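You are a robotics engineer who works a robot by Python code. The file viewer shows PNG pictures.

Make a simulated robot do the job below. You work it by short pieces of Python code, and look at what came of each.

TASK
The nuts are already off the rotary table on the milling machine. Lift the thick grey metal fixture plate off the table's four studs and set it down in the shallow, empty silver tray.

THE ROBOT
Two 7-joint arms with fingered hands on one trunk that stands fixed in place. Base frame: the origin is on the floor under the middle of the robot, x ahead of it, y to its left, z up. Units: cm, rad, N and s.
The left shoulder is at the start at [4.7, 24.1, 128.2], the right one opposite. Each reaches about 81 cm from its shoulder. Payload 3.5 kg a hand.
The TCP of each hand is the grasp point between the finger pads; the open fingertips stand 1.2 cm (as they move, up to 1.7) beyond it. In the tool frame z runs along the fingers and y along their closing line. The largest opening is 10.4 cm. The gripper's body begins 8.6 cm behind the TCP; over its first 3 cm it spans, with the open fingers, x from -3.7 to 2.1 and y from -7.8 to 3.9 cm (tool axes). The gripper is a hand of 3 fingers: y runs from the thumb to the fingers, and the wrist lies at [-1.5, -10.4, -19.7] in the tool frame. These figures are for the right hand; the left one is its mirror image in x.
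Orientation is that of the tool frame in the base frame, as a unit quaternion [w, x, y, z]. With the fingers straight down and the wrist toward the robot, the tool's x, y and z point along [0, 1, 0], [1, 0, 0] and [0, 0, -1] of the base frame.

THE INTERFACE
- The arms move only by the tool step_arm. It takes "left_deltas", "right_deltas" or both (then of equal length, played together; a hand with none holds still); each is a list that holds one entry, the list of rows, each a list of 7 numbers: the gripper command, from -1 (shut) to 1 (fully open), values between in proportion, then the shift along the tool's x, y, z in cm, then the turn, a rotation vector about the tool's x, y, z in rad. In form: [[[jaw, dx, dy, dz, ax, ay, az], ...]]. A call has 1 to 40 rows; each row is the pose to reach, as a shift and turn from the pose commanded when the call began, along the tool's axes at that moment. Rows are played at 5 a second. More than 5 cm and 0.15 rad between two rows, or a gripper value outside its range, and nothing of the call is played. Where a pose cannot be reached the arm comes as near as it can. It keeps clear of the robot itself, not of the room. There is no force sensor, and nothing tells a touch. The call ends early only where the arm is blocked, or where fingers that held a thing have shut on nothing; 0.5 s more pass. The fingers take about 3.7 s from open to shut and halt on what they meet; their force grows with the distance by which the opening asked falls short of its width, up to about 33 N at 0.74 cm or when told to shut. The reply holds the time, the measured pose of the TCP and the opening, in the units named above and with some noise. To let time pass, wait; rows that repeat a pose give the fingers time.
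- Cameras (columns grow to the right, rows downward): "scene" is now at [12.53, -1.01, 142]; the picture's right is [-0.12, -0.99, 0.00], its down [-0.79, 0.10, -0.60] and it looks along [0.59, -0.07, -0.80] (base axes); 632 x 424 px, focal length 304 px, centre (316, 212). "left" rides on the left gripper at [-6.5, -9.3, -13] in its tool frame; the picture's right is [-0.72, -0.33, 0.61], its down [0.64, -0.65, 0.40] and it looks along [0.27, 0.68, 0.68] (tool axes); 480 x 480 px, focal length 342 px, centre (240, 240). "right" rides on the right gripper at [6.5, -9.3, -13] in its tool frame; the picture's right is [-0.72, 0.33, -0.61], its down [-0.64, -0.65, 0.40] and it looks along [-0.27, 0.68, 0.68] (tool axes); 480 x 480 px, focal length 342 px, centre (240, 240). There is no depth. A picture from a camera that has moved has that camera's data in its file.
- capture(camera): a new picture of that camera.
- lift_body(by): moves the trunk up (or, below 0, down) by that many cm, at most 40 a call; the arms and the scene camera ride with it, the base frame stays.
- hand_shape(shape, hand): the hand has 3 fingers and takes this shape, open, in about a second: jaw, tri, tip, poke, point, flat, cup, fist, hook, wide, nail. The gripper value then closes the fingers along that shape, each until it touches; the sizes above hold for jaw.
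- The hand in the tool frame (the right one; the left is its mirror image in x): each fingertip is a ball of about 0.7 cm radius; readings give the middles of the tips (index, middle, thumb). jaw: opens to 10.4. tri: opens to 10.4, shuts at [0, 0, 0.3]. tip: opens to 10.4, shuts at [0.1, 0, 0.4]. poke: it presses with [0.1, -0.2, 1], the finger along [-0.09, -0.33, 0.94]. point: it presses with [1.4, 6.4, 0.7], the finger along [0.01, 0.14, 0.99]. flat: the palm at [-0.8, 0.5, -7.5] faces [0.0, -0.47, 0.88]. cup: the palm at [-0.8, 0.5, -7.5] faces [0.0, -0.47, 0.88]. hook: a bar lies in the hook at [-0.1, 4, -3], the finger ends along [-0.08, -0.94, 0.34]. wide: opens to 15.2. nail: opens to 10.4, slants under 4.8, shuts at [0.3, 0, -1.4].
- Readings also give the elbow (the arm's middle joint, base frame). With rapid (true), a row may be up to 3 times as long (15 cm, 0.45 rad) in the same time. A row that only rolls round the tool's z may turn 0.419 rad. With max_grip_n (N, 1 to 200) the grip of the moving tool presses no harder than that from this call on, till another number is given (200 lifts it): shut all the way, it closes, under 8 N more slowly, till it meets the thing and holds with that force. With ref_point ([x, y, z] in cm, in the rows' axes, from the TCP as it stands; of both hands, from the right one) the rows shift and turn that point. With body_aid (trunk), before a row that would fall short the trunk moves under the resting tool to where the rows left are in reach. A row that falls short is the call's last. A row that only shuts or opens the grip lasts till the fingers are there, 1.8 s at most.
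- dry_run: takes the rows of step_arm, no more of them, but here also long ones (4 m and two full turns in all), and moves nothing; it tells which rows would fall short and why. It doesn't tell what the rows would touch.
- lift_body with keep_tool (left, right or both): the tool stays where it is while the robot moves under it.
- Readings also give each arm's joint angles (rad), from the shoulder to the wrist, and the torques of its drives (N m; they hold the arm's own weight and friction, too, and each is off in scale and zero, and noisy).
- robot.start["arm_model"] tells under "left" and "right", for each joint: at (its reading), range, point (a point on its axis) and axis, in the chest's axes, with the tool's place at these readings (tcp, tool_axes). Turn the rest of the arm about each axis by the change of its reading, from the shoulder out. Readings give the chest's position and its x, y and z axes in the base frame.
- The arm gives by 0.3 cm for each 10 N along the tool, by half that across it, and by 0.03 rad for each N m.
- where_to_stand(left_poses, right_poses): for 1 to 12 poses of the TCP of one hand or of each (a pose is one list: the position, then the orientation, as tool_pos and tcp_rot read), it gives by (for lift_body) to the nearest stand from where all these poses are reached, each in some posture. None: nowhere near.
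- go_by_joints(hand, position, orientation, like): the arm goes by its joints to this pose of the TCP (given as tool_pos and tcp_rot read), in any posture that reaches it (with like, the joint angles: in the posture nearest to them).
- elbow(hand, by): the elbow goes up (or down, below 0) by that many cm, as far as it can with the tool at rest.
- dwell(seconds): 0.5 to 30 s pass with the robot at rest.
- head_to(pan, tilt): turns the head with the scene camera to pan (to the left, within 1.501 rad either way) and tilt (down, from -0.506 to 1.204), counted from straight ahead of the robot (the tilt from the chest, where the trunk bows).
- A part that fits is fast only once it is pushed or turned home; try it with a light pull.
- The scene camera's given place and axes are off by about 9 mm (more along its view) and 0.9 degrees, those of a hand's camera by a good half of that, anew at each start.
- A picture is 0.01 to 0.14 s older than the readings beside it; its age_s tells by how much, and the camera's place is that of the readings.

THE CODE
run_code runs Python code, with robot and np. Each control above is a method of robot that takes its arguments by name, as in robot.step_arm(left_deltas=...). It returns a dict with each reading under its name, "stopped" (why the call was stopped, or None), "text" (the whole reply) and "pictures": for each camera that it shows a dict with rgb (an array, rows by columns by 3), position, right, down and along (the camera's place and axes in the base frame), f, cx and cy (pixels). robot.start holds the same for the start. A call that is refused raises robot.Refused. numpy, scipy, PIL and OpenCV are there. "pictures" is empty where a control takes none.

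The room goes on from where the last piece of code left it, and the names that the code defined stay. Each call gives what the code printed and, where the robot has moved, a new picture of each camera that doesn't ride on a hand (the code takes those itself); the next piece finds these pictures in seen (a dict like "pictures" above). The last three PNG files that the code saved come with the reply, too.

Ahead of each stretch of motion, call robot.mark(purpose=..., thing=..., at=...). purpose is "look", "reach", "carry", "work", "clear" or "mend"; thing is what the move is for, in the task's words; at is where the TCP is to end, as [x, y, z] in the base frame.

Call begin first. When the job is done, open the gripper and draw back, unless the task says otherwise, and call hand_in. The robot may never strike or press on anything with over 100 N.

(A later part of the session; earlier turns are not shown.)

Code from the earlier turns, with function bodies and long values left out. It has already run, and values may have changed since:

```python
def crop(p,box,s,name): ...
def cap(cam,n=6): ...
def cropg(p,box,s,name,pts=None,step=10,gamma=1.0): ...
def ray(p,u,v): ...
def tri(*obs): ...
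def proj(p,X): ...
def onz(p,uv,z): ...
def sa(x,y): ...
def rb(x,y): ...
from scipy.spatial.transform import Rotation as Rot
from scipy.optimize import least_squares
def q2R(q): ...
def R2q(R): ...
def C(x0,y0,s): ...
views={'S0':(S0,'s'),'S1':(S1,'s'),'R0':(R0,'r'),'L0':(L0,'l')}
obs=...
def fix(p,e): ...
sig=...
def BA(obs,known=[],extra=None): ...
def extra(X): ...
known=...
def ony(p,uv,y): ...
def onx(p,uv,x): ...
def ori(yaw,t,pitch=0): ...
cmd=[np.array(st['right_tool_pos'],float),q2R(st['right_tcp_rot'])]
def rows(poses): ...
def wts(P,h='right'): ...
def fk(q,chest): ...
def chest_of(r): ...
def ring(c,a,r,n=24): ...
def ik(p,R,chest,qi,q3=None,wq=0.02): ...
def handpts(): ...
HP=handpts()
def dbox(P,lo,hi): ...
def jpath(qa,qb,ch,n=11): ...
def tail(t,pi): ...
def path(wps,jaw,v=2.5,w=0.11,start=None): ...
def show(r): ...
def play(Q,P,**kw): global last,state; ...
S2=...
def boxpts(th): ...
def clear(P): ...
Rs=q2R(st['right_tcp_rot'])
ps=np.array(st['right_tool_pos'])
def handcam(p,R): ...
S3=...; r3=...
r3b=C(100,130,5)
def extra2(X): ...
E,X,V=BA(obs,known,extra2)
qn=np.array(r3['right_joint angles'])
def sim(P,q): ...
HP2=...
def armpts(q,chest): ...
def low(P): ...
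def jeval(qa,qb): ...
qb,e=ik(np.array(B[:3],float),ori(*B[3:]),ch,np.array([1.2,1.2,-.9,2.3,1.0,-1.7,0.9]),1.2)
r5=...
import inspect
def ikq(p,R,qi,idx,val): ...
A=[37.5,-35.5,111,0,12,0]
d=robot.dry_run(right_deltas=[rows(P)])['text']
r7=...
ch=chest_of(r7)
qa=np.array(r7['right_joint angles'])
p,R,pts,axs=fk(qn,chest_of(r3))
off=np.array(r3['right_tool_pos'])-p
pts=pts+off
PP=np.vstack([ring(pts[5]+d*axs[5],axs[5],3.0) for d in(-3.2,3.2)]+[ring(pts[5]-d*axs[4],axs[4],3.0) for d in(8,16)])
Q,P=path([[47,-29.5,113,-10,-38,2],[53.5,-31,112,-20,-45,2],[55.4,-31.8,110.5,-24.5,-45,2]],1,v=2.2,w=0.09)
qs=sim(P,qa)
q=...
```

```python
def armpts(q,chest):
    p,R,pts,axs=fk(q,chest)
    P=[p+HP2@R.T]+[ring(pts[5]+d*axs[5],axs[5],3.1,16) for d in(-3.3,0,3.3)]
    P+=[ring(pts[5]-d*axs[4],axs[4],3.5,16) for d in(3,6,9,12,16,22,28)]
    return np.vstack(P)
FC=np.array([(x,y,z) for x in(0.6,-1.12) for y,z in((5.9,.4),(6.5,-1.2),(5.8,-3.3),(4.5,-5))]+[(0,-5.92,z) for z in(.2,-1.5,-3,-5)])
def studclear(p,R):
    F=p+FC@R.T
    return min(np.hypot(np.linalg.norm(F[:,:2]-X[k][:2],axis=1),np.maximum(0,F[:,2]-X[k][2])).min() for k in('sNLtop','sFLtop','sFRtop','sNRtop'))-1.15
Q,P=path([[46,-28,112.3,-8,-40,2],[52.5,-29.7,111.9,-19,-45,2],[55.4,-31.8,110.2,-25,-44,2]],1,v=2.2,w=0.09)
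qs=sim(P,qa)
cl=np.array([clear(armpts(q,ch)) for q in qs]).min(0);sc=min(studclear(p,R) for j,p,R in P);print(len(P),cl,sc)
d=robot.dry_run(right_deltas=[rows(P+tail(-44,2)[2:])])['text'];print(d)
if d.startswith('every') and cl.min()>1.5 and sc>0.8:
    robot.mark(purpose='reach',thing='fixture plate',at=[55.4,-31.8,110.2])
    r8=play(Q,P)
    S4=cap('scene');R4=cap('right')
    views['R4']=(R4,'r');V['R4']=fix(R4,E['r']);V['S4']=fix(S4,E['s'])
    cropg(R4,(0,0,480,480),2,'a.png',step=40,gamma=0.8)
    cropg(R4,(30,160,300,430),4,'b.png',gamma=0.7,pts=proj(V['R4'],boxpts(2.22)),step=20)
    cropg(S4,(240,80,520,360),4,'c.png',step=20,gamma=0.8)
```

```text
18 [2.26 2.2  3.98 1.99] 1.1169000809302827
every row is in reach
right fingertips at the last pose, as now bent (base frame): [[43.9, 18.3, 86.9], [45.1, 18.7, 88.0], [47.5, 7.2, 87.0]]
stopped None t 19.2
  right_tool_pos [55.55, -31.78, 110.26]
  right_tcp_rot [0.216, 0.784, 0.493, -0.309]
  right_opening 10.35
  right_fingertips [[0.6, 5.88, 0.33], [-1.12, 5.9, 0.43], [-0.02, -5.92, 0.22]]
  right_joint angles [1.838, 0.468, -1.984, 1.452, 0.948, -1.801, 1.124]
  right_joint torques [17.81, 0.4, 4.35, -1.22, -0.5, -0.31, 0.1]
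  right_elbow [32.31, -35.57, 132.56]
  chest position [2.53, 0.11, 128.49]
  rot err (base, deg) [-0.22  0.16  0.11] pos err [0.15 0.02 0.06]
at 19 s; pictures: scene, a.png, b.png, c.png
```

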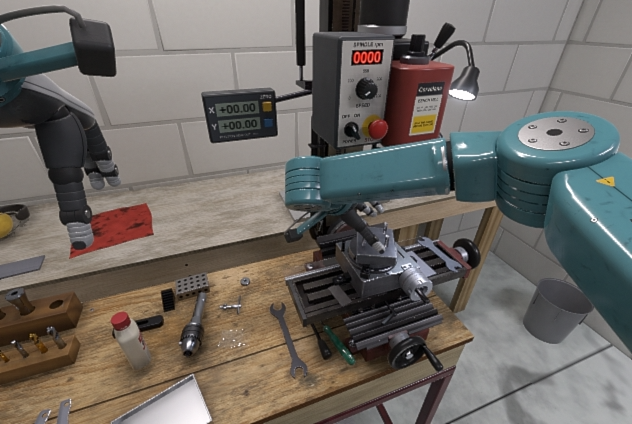

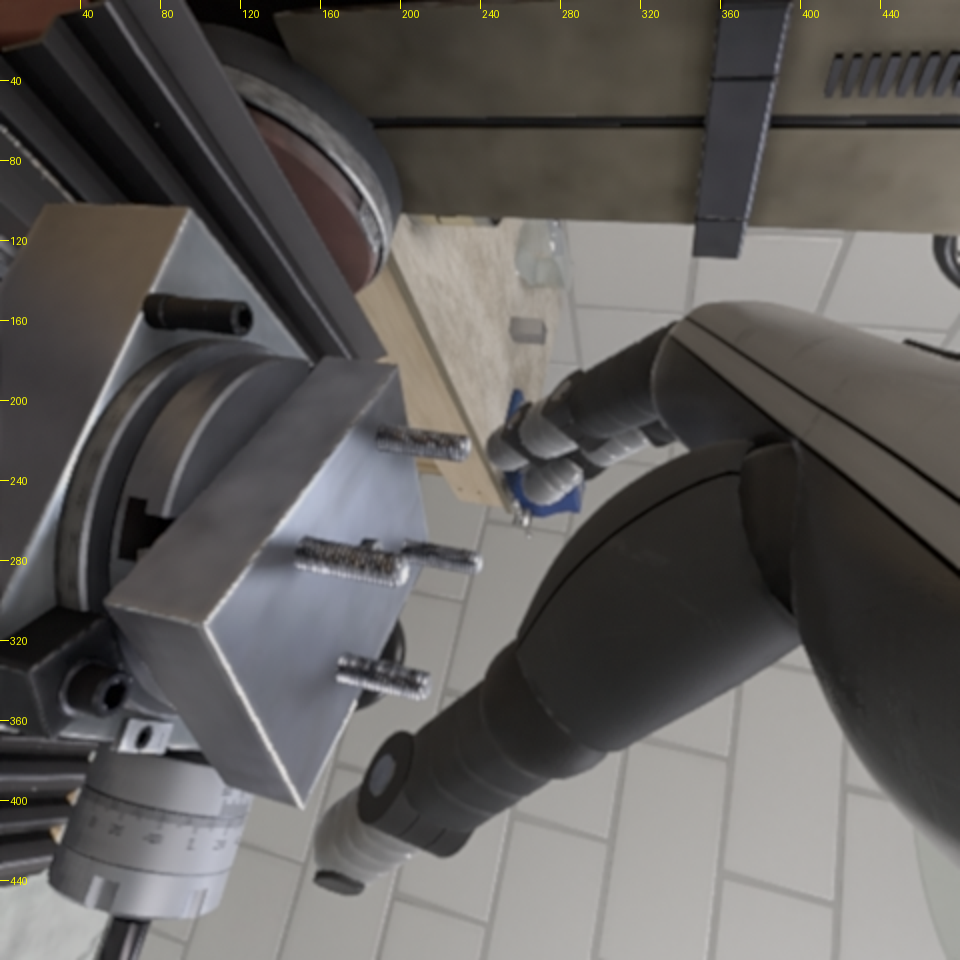

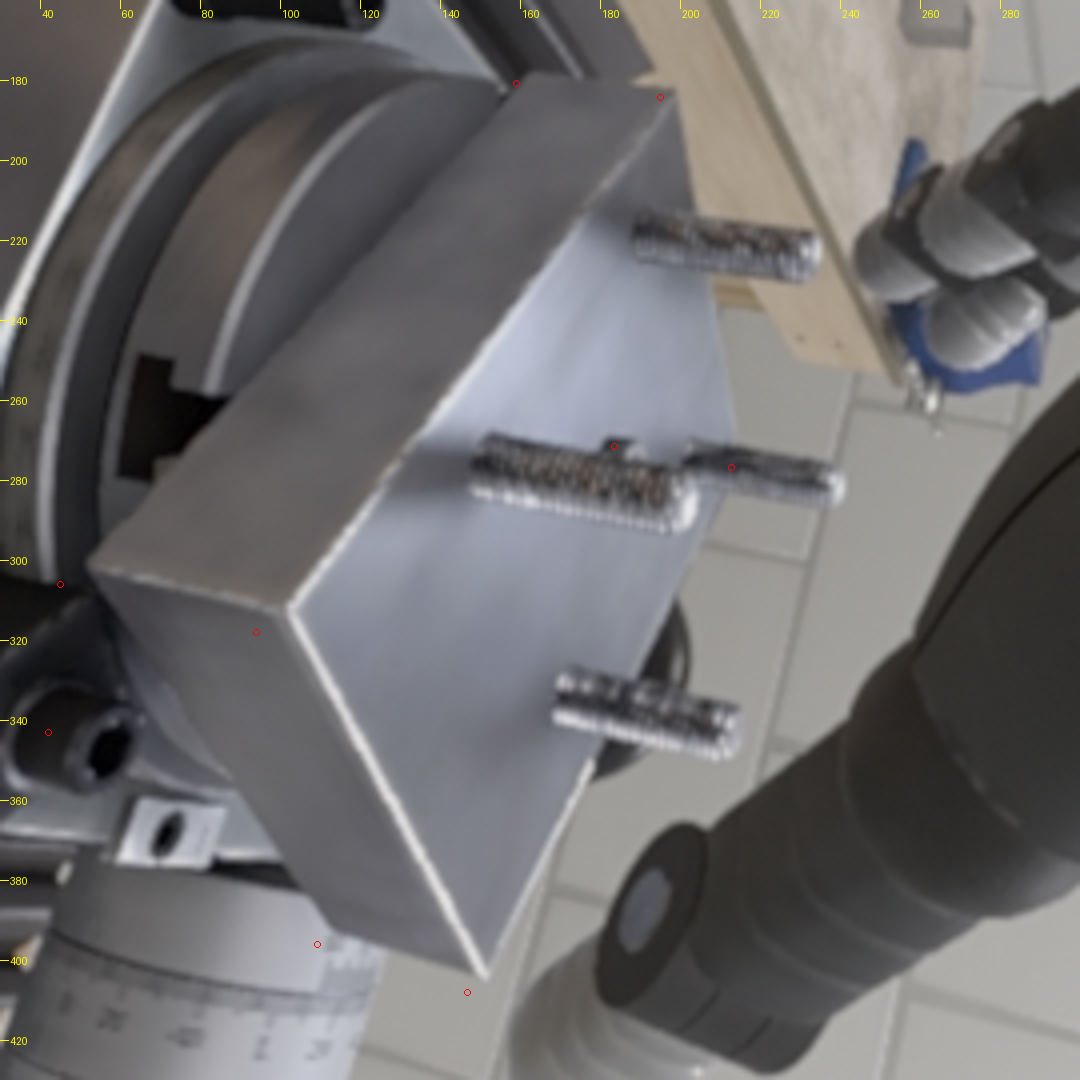

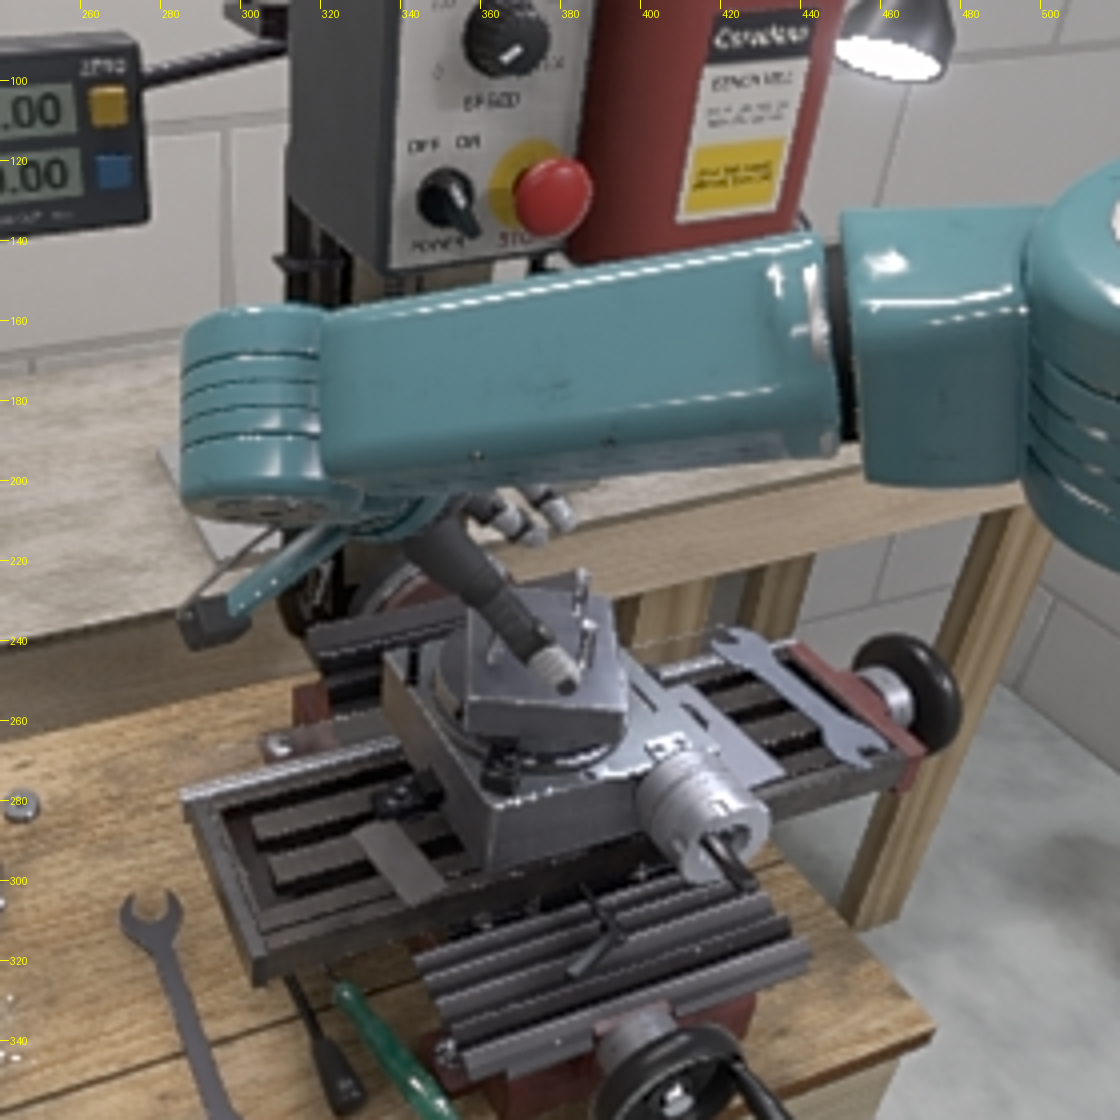

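```python
r4b=C(30,160,4)
for k,uv in {'NL':r4b(292,610),'NR':r4b(486,978),'FL':r4b(674,88),'NLb':r4b(89,566),'NRb':r4b(332,929),'sNLtop':r4b(688,497),'sFLtop':r4b(816,256),'sFRtop':r4b(840,485),'sNRtop':r4b(734,730),'ix3':r4b(168,833)}.items(): obs[k]['R4']=uv
obs['clamp']={'R0':rb(106,508),'R4':r4b(108,748),'R3':r3b(84,452)}
obs['baseFL']={'R3':(302/2,183/2),'R4':(187/2,207/2),'R0':rb(262,17)}
def BA2(obs,known,extra,X0d,sk=0.03):
    keys=list(obs);vk=list(views)
    X0=np.array([X0d[k] if k in X0d else tri(*[(V[v],uv) for v,uv in obs[k].items()])[0] for k in keys])
    n0=18+3+6*len(vk);sv=np.array([.03,.03,.03,.0012,.0012,.0012])
    def un(x):
        E={c:x[6*i:6*i+6]*sig[c] for i,c in enumerate('srl')};K=dict(zip('srl',x[18:21]*sk))
        VV={}
        for i,v in enumerate(vk):
            p,c=views[v];VV[v]=fix(p,E[c]+x[21+6*i:27+6*i]*sv);VV[v]['k']=K[c]
        return E,dict(zip(keys,x[n0:].reshape(-1,3))),VV
    def pj(p,P):
        c=np.array([p['cx'],p['cy']]);u=(proj(p,P)-c)/p['f'];return c+p['f']*u*(1+p['k']*(u@u))
    def f(x):
        E,X,VV=un(x);r=[x[:n0]]
        for k in keys:
            for v,uv in obs[k].items(): r.append((pj(VV[v],X[k])-uv)/(0.8 if v in('R3','R4') else 0.5))
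        for v,P,uv,s in known: r.append((pj(VV[v],P)-uv)/s)
        r.append(extra(X));return np.concatenate(r)
    s=least_squares(f,np.r_[np.zeros(n0),X0.ravel()],loss='soft_l1',f_scale=2,max_nfev=25)
    print('cost',s.cost,len(s.fun)-len(s.x),s.x[:21]);return un(s.x)
def plate(X):
    PC=np.mean([X[k] for k in('NL','NR','FR','FL')],0);dl=X['FL']-X['NL']+X['FR']-X['NR']
    print('plate',PC,'L %.2f W %.2f yaw %.1f bottom %.2f studs %.2f'%(np.linalg.norm(dl)/2,np.linalg.norm(X['NL']-X['NR']),np.degrees(np.arctan2(dl[1],dl[0])),X['NLb'][2],X['sNLtop'][2]),'clamp',X['clamp'],'tray',X['tFR'],X['tFL'],'pan',X['panLL']);return PC
for sk in (0.03,1e-5):
    E,X,V=BA2(obs,known,extra2,X,sk);PC=plate(X)
def tipsw(r): return np.array(r['right_tool_pos'])+np.array(r['right_fingertips'])@q2R(r['right_tcp_rot']).T
V['S4']=fix(S4,E['s'])
cropg(R4,(30,160,330,460),3,'a.png',gamma=0.7,pts=proj(V['R4'],np.vstack([boxpts(X['NL'][2]-X['NLb'][2]),tipsw(r8)])),step=20)
cropg(S4,(340,195,420,275),12,'b.png',gamma=0.7,pts=proj(V['S4'],np.vstack([boxpts(2.2),tipsw(r8)])))
```

```text
cost 80.98163348836027 191 [-0.52 -0.57  0.08  0.89  0.7  -0.53  0.33  0.41 -0.64 -1.38  0.18  0.35 -0.69 -0.09 -0.24  0.42 -0.47  0.46  0.12  0.   -0.24]
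plate [ 55.61 -31.92 107.05] L 9.22 W 7.41 yaw -26.8 bottom 104.78 studs 109.47 clamp [ 51.57 -28.12 104.48] tray [52.35  7.37 87.4 ] [48.43 20.57 87.41] pan [ 52.88 -21.17 129.39]
cost 81.26426584290081 191 [-0.44 -0.61  0.16  0.86  0.65 -0.52  0.29  0.38 -0.65 -1.42  0.2   0.34 -0.74  0.04 -0.55  0.51 -0.46  0.45  0.   -0.   -0.  ]
plate [ 55.62 -31.92 107.04] L 9.22 W 7.41 yaw -26.8 bottom 104.77 studs 109.46 clamp [ 51.57 -28.12 104.47] tray [52.37  7.39 87.35] [48.46 20.6  87.36] pan [ 52.82 -21.15 129.4 ]
at 19 s; pictures: a.png, b.png
```

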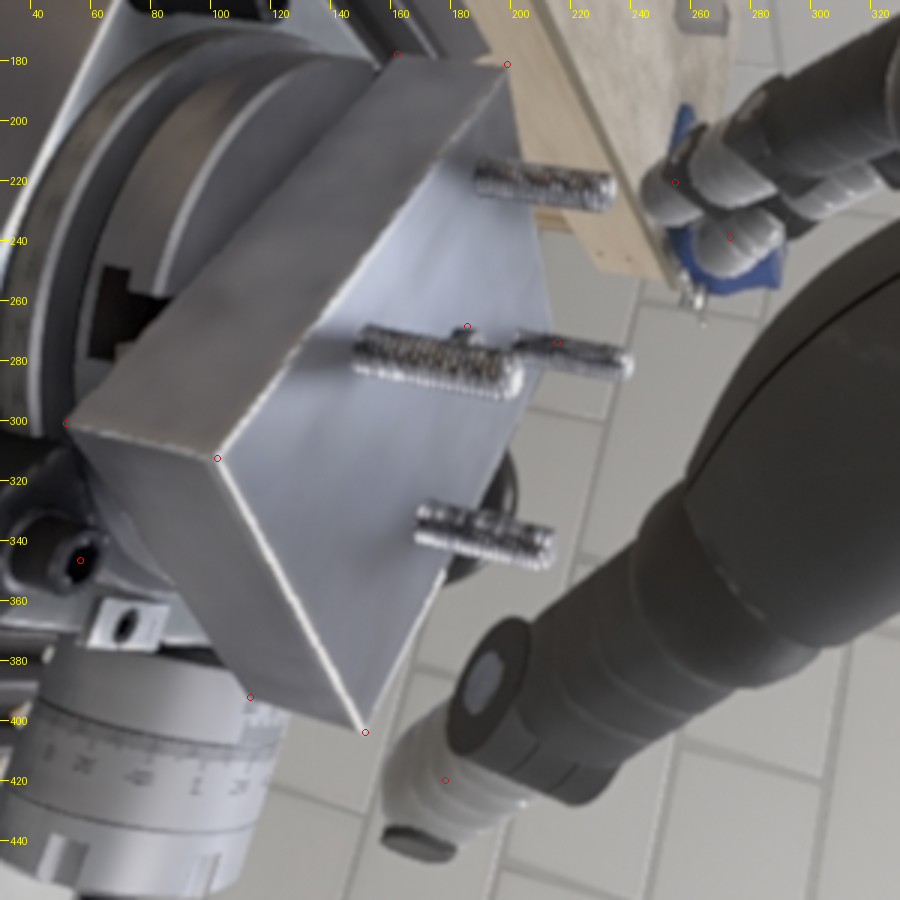

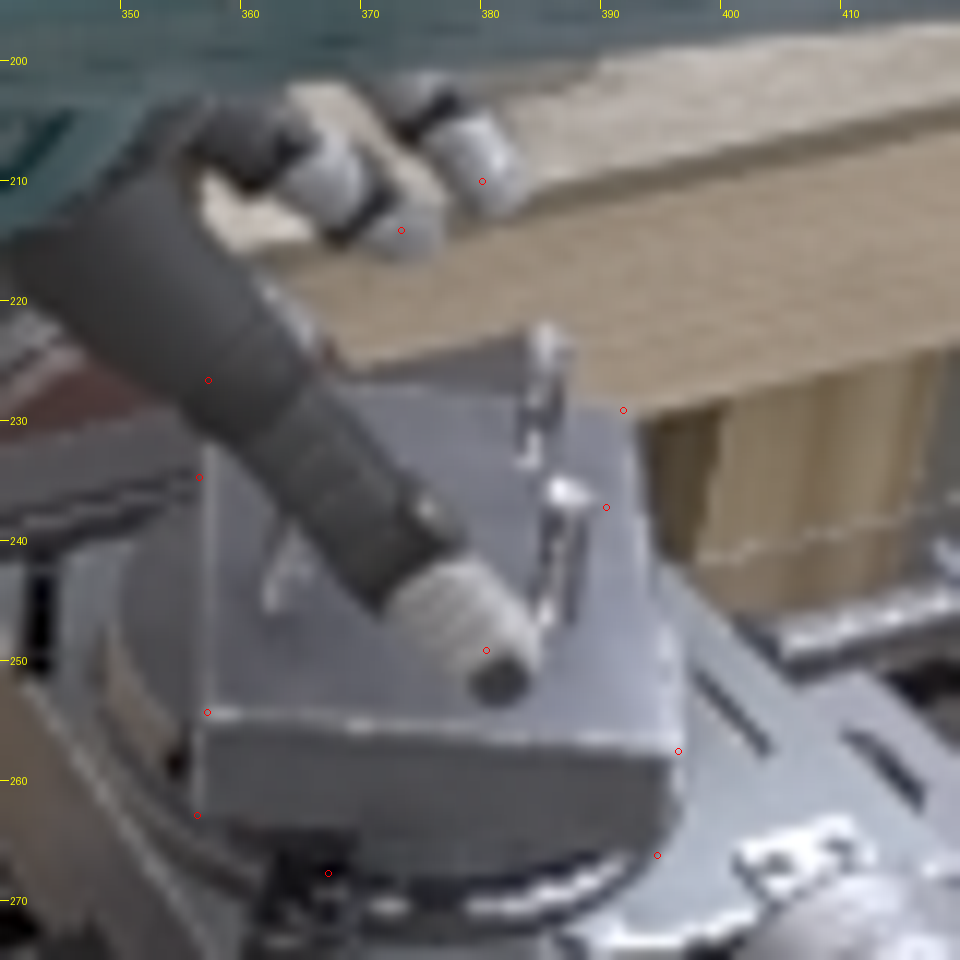

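```python
ch=chest_of(r8);qa=np.array(r8['right_joint angles'])
G=[55.70,-31.56,106.2,-25.5,-43.5,1.5]
q,e=ik(np.array([G[0]+.1,G[1],112.0]),ori(*G[3:]),ch,qa,wq=0.1);print('lifted',q,clear(armpts(q,ch)))
Q,P=path([[55.66,-31.6,108.8,-25.4,-43.7,1.6],G],1,v=1.0,w=0.09)
robot.mark(purpose='reach',thing='fixture plate',at=G[:3])
r9=play(Q,P)
a=np.radians(-26.8);PB=np.array([[np.cos(a),np.sin(a),0],[-np.sin(a),np.cos(a),0],[0,0,1]])
print('tips in plate frame',(tipsw(r9)-PC)@PB.T)
S5=cap('scene');R5=cap('right');V['R5']=fix(R5,E['r']);V['S5']=fix(S5,E['s'])
cropg(R5,(100,170,380,480),3,'a.png',gamma=0.7,pts=proj(V['R5'],np.vstack([boxpts(2.27),tipsw(r9)])),step=20)
cropg(S5,(330,200,420,290),10,'b.png',gamma=0.7)
```

```text
lifted [ 1.87  0.46 -1.97  1.43  0.97 -1.81  1.09] [1.1  0.75 3.85 1.97]
stopped None t 21.0
  right_tool_pos [55.69, -31.61, 106.47]
  right_tcp_rot [0.209, 0.789, 0.49, -0.307]
  right_opening 10.16
  right_fingertips [[0.47, 5.98, 0.23], [-1.12, 5.9, 0.43], [0.04, -5.92, 0.04]]
  right_joint angles [1.754, 0.445, -1.988, 1.405, 0.911, -1.765, 1.171]
  right_joint torques [14.34, -0.66, 3.84, -0.72, 0.15, 0.1, 0.0]
  right_elbow [32.88, -34.57, 130.36]
  chest position [2.53, 0.11, 128.49]
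  rot err (base, deg) [-0.13 -0.11 -0.16] pos err [-0.01 -0.05  0.27]
tips in plate frame [[ 5.92  0.61 -0.89]
 [ 5.83 -0.68  0.06]
 [-5.99  0.19 -0.8 ]]
at 21 s; pictures: scene, a.png, b.png
```

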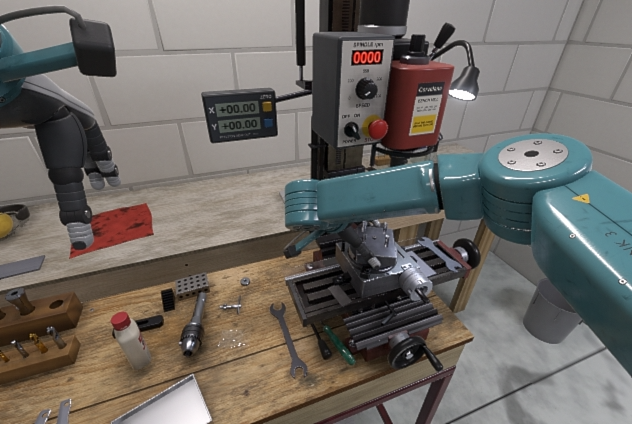

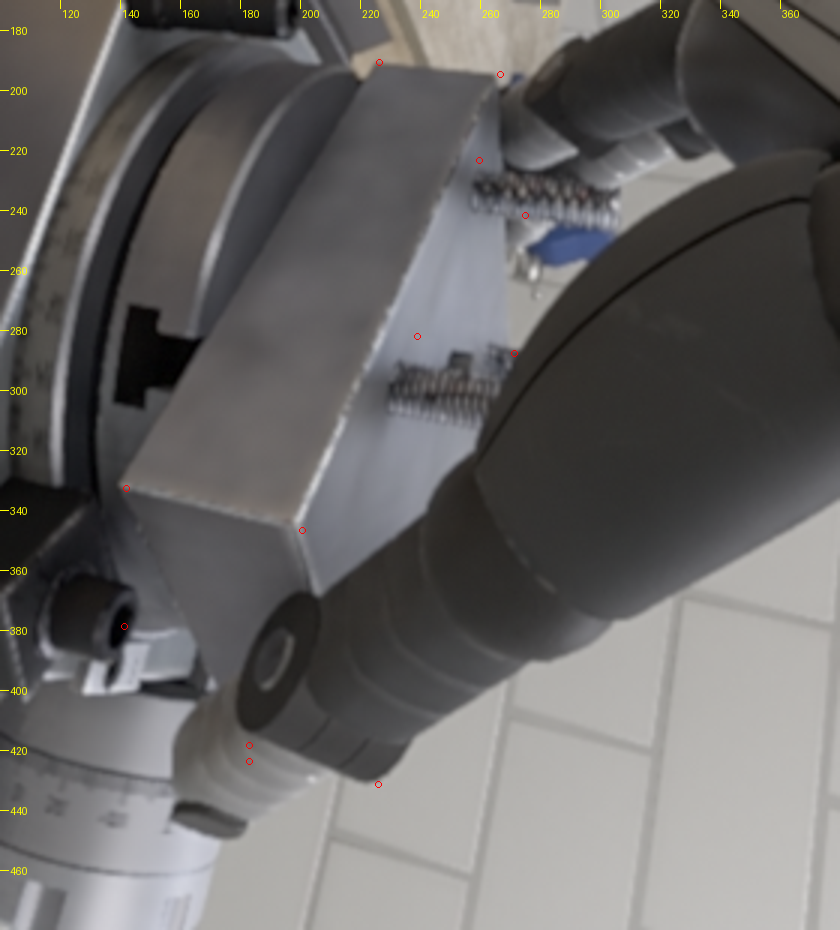

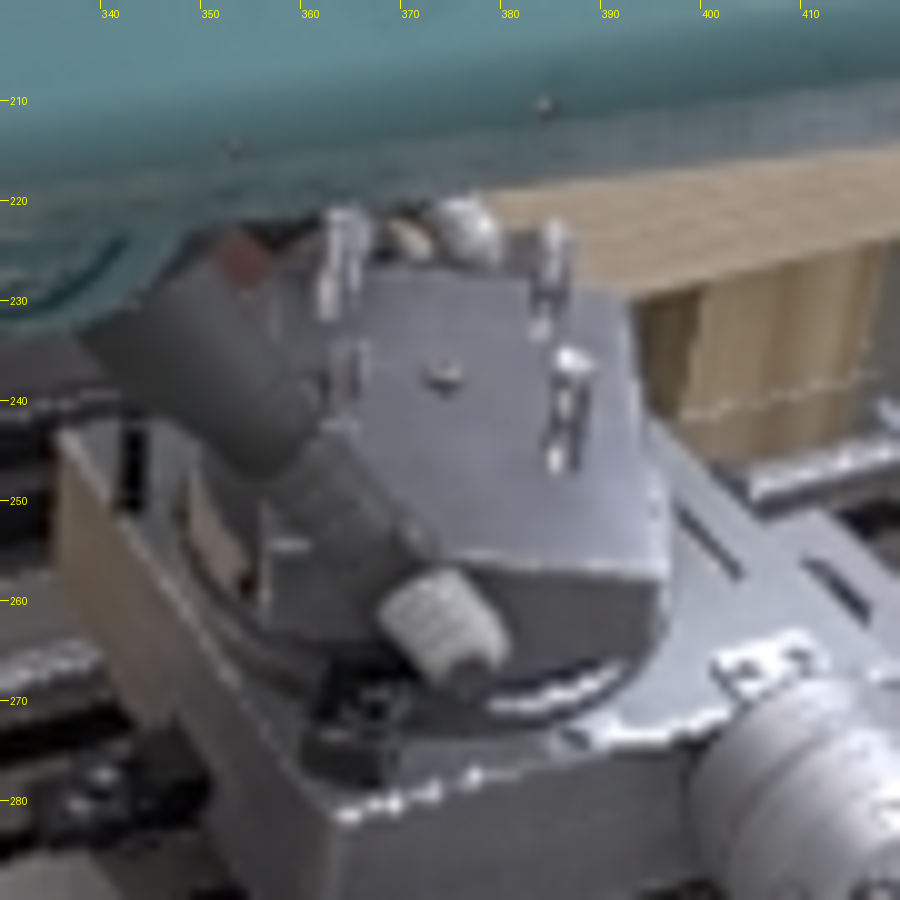

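```python
rr=robot.capture(camera='right');R5=rr['pictures']['right'];print(rr['text'])
S5=cap('scene',1)
cropg(R5,(200,150,400,350),5,'a.png',gamma=0.6,step=20)
cropg(S5,(320,190,420,290),10,'b.png',gamma=0.7)
cropg(R5,(0,0,480,480),2,'c.png',gamma=0.7,step=40)
def wrench(ra,rb_):
    q=np.array(rb_['right_joint angles']);p,R,pts,axs=fk(q,chest_of(rb_))
    J=np.hstack([np.cross(axs,(p-pts)/100),axs])
    dt=np.array(rb_['right_joint torques'])-np.array(ra['right_joint torques'])
    w=1/np.array([1,1,.6,.5,.12,.12,.06])
    return np.linalg.lstsq(J*w[:,None],-dt*w,rcond=None)[0]
print('external wrench at TCP',wrench(r8,r9))
Rm=q2R(r9['right_tcp_rot']);pm=np.array(r9['right_tool_pos'])
for k in('sNLtop','sFLtop','sFRtop','NL','FL','clamp'):print(k,Rm.T@(X[k]-pm))
```

```text
taken
external wrench at TCP [-3.   -3.23  6.03  0.77 -0.56  0.58]
sNLtop [-0.53 -1.26 -3.68]
sFLtop [-0.54  3.07 -3.51]
sFRtop [-3.75  3.03 -0.45]
NL [ 2.05 -4.44 -2.92]
FL [ 2.08  4.77 -2.59]
clamp [ 2.26 -5.28  0.4 ]
at 21 s; pictures: a.png, b.png, c.png
```

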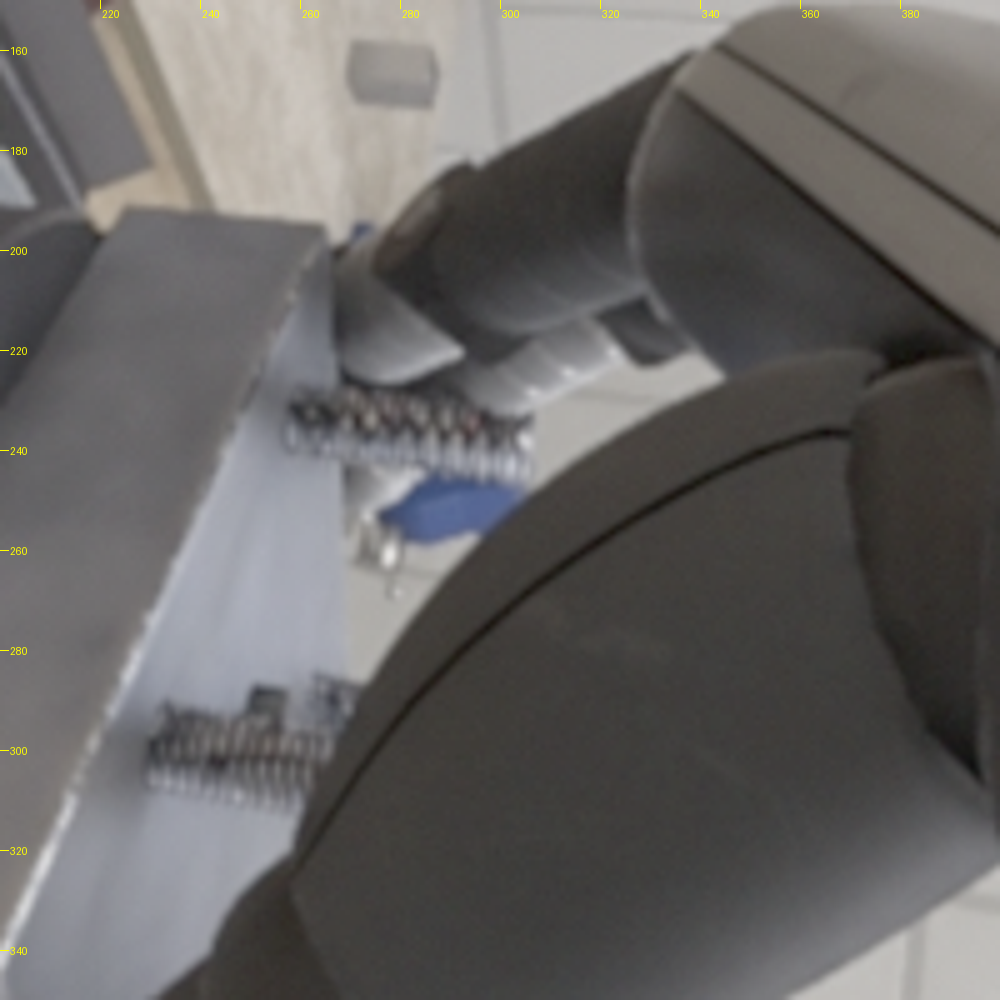

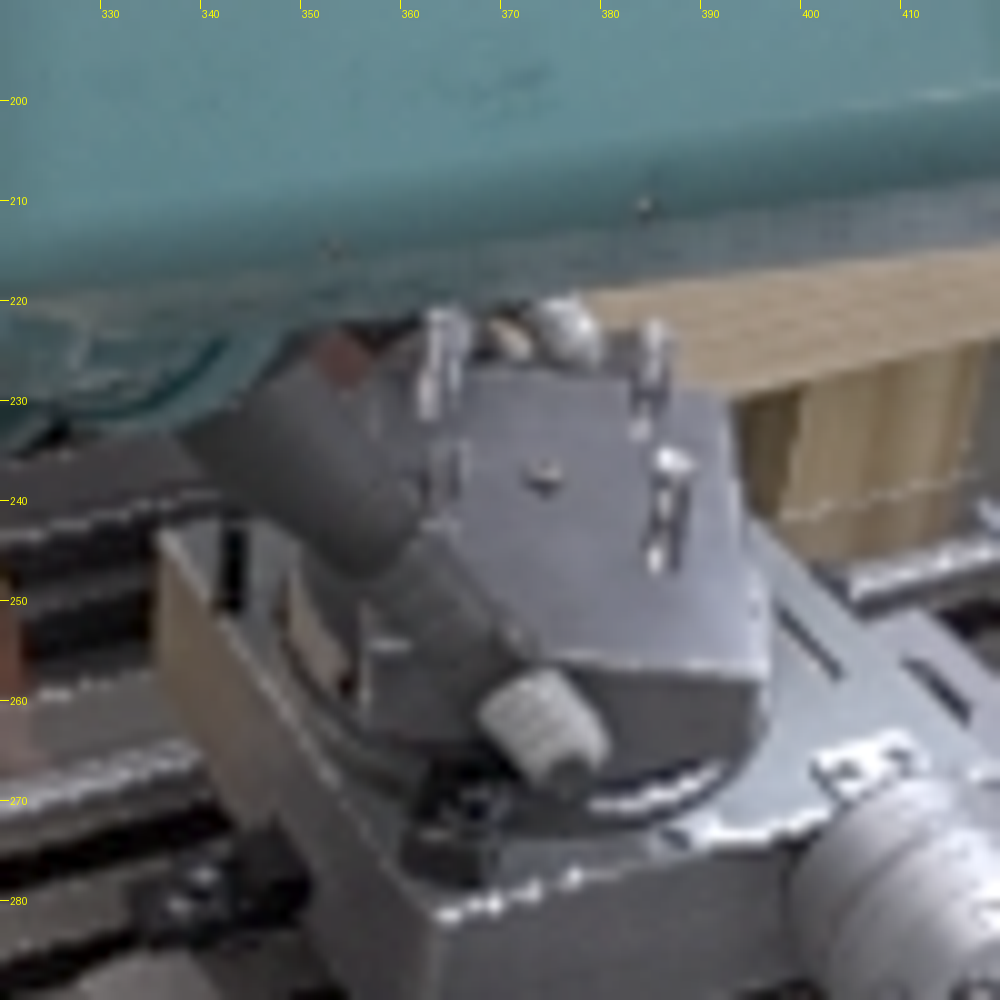

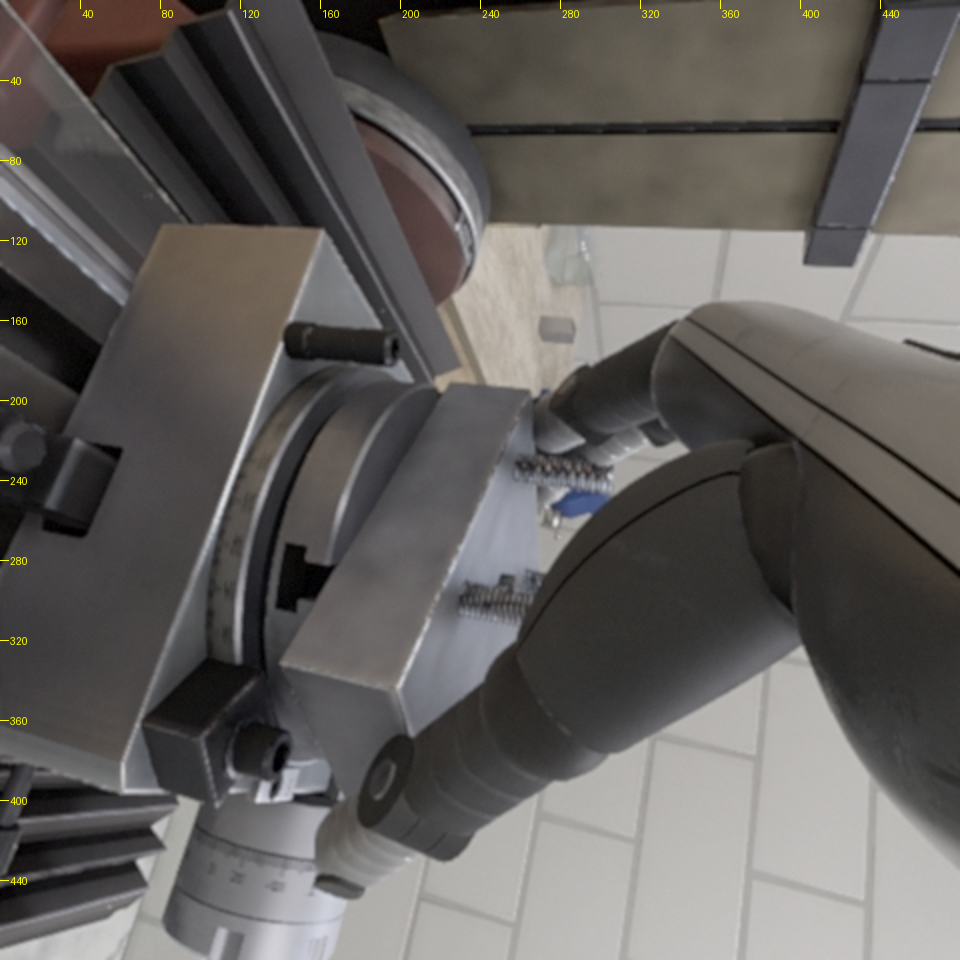

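```python
FJ={}
for k,(a_,b_,c_) in {'PIP':((280,195.5),(384.6,184.1),(493.5,46.5)),'DIP':((257.5,211),(380.3,196.6),(481.7,65)),'IP':((191.3,387.3),(434.3,236.5),(540.8,115))}.items():
    P_,e=tri((V['R0'],a_),(V['S1'],b_),(V['S0'],c_));FJ[k]=Rs.T@(P_-ps);print(k,FJ[k],e)
V['S2']=fix(S2,E['s'])
cropg(S2,(405,195,535,325),8,'a.png',gamma=0.6)
cropg(R4,(230,150,370,270),7,'b.png',gamma=0.6)
cropg(R4,(140,210,420,470),4,'c.png',gamma=0.6,step=20)
```

```text
PIP [ 1.5   4.42 -3.49] [0.03, 0.01, 0.03]
DIP [ 1.2   5.39 -0.99] [0.07, 0.04, 0.02]
IP [ 0.87 -5.31 -1.71] [0.01, 0.03, 0.01]
at 21 s; pictures: a.png, b.png, c.png
```

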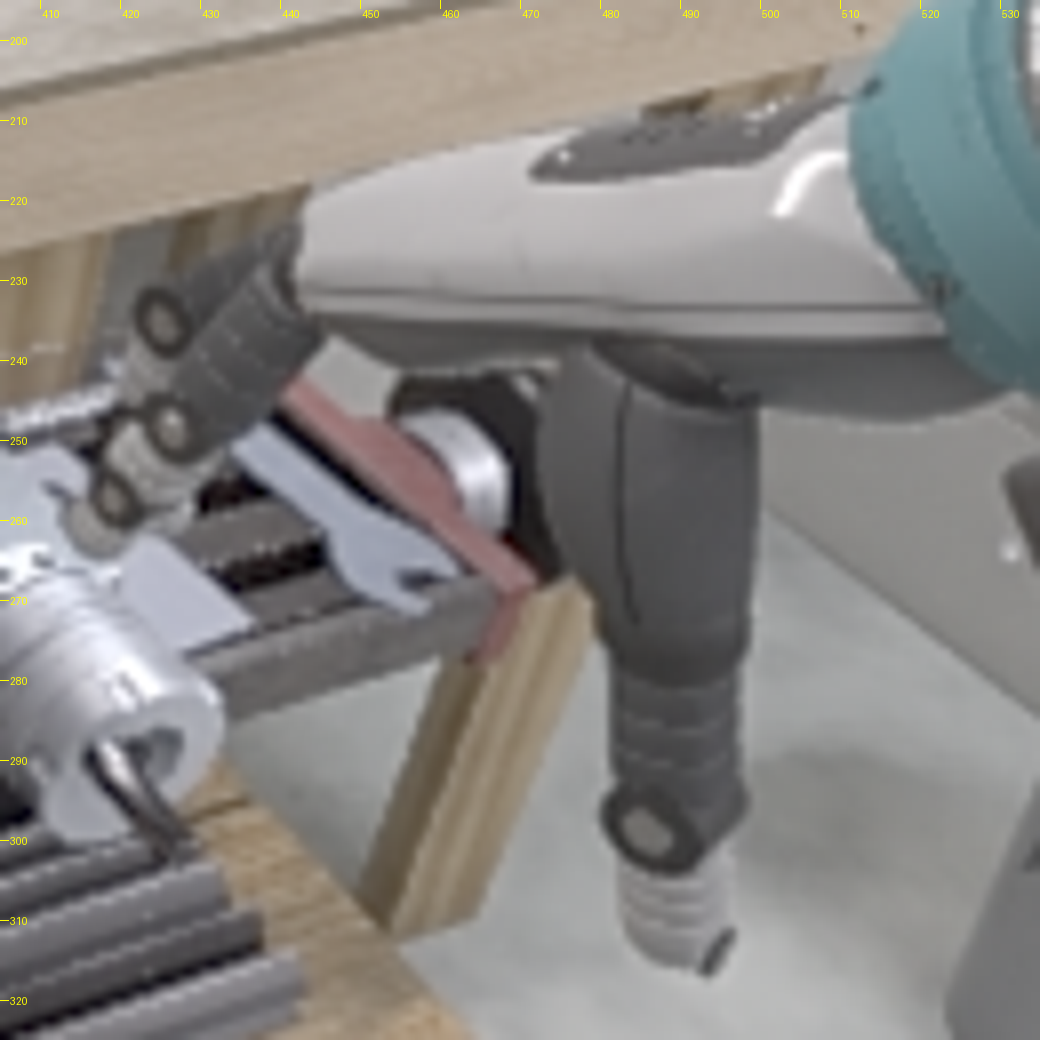

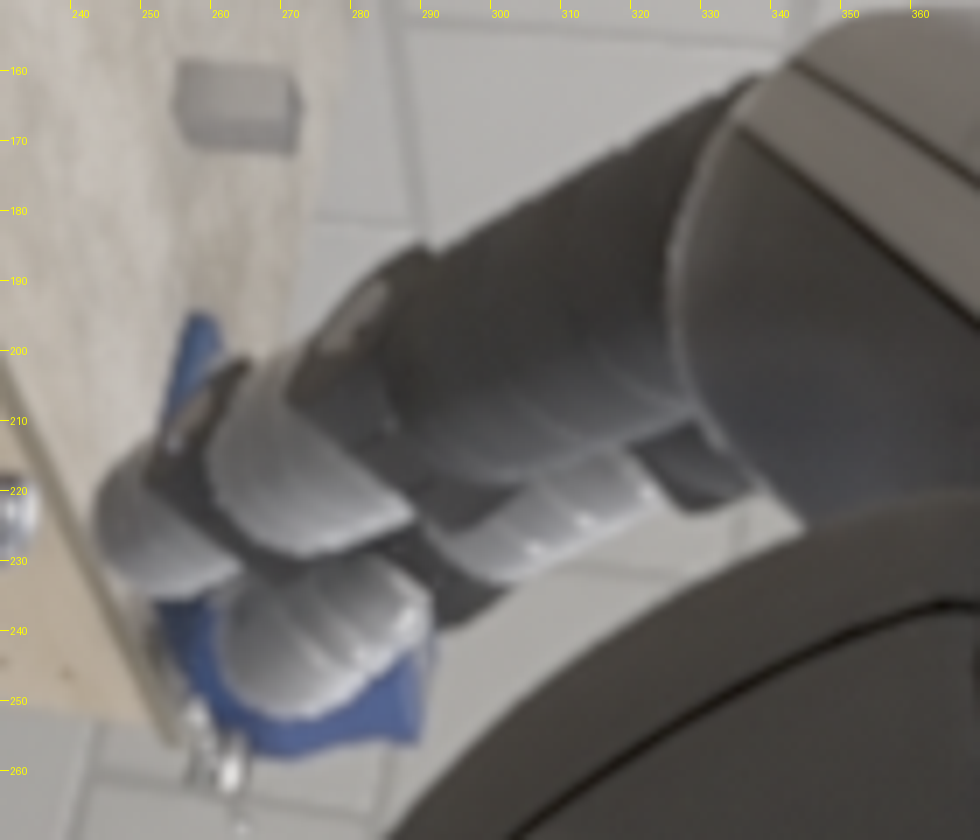

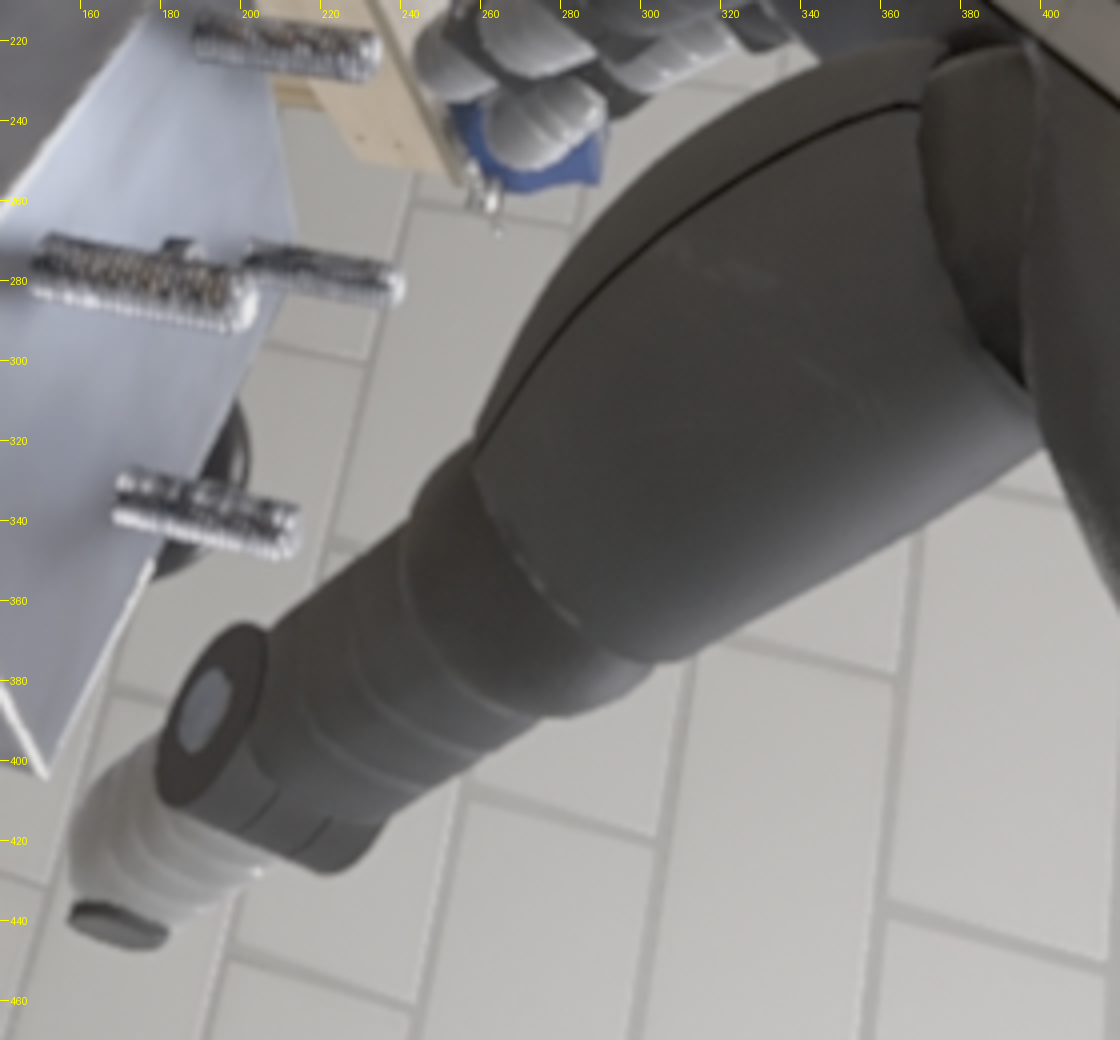

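```python
robot.mark(purpose='reach',thing='fixture plate',at=G[:3])
r10=play([G],[(0.84,G[:3],ori(*G[3:]))])
print('tips in plate frame',(tipsw(r10)-PC)@PB.T);print(wrench(r8,r10))
R6=cap('right',2);S6=cap('scene',2)
cropg(R6,(100,150,400,480),3,'a.png',gamma=0.6,step=20)
cropg(S6,(320,190,420,290),8,'b.png',gamma=0.7)
```

```text
stopped None t 22.0
  right_tool_pos [55.83, -31.65, 106.5]
  right_tcp_rot [0.208, 0.791, 0.488, -0.305]
  right_opening 9.4
  right_fingertips [[0.49, 5.56, 0.31], [-1.04, 5.23, 0.56], [-0.11, -5.31, 0.33]]
  right_joint angles [1.756, 0.445, -1.984, 1.403, 0.915, -1.766, 1.171]
  right_joint torques [13.25, -0.11, 3.36, -0.09, 0.34, 0.1, 0.02]
  right_elbow [33.03, -34.45, 130.27]
  chest position [2.53, 0.11, 128.48]
  rot err (base, deg) [ 0.05 -0.36 -0.44] pos err [ 0.13 -0.09  0.3 ]
tips in plate frame [[ 5.64  0.56 -0.93]
 [ 5.31 -0.73 -0.07]
 [-5.23 -0.05 -0.87]]
[ 1.34 -1.54  7.25  0.57  0.04 -0.09]
at 22 s; pictures: scene, a.png, b.png
```

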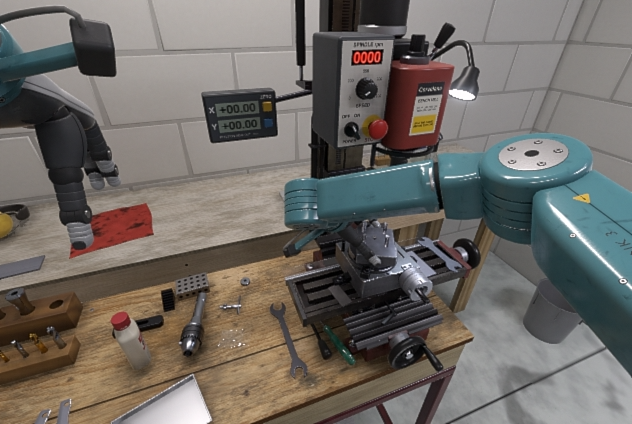

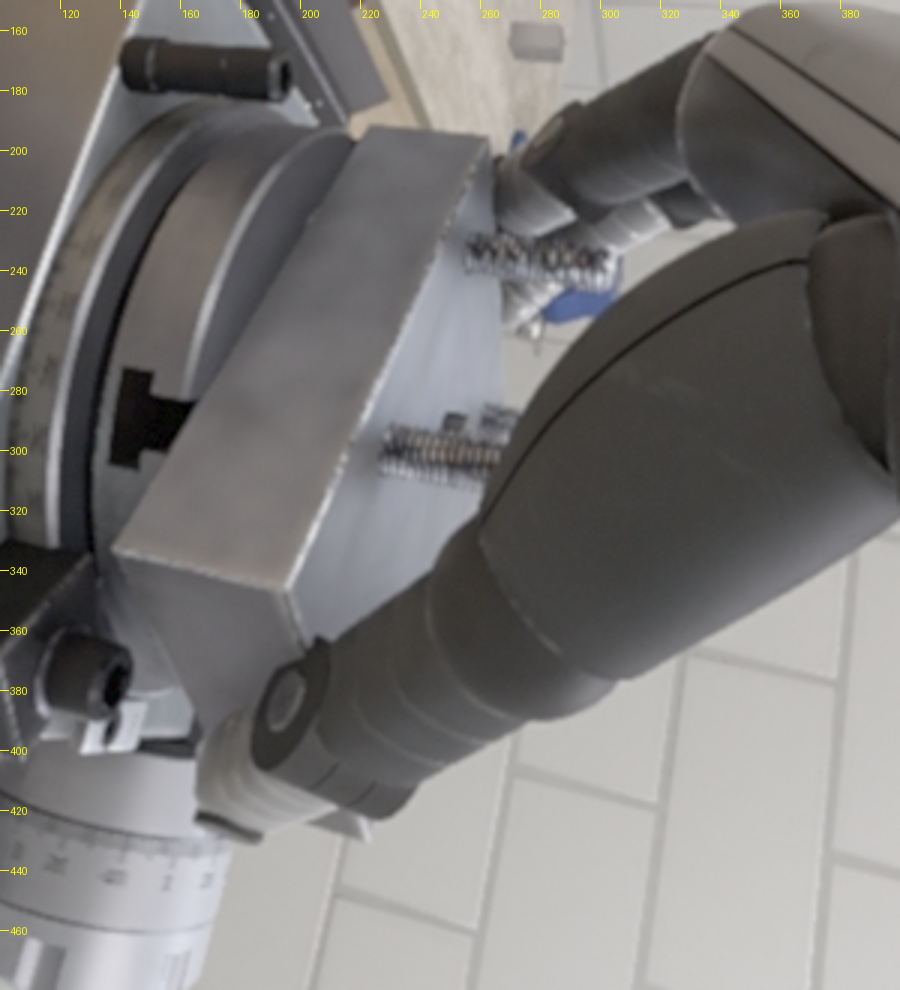

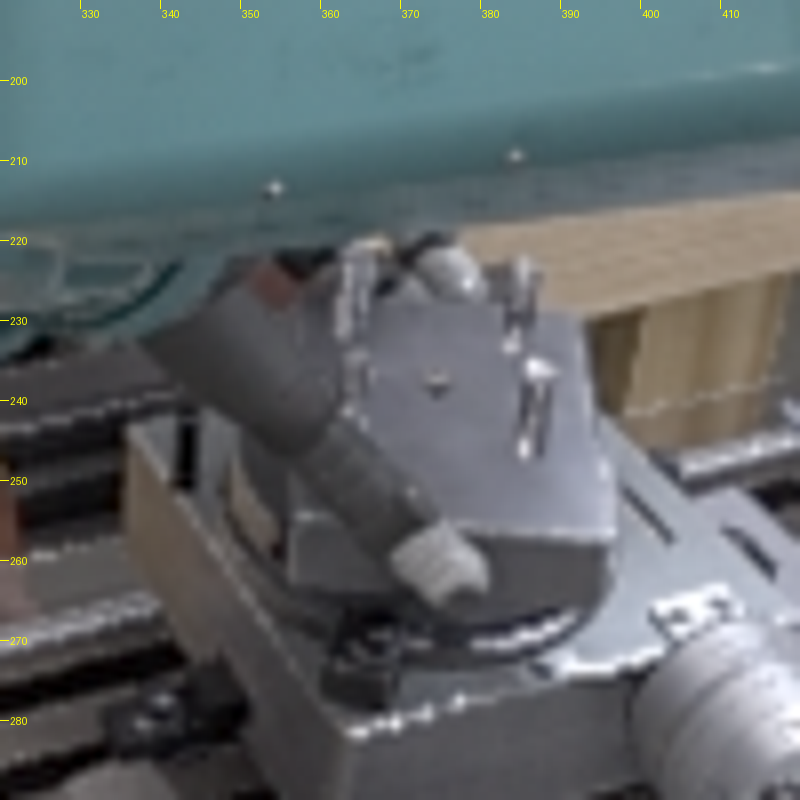

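```python
r11=play([G],[(-1,G[:3],ori(*G[3:]))])
print('tips in plate frame',(tipsw(r11)-PC)@PB.T);print(wrench(r8,r11))
R7=cap('right',3);S7=cap('scene',2)
cropg(R7,(100,150,400,480),3,'a.png',gamma=0.6,step=20)
cropg(S7,(320,190,420,290),8,'b.png',gamma=0.7)
```

```text
stopped None t 22.7
  right_tool_pos [55.79, -31.62, 106.55]
  right_tcp_rot [0.208, 0.79, 0.489, -0.305]
  right_opening 9.36
  right_fingertips [[0.4, 5.5, 0.41], [-1.04, 5.23, 0.56], [-0.07, -5.17, 0.38]]
  right_joint angles [1.756, 0.447, -1.984, 1.405, 0.915, -1.768, 1.173]
  right_joint torques [13.26, 0.11, 3.32, -0.25, 0.3, 0.33, 0.09]
  right_elbow [33.03, -34.45, 130.27]
  chest position [2.51, 0.12, 128.49]
  rot err (base, deg) [ 0.07 -0.3  -0.29] pos err [ 0.09 -0.06  0.35]
tips in plate frame [[ 5.54  0.45 -0.9 ]
 [ 5.26 -0.71 -0.03]
 [-5.13 -0.06 -0.88]]
[ 0.59 -0.88  7.77  0.39  0.07 -0.14]
at 23 s; pictures: scene, a.png, b.png
```

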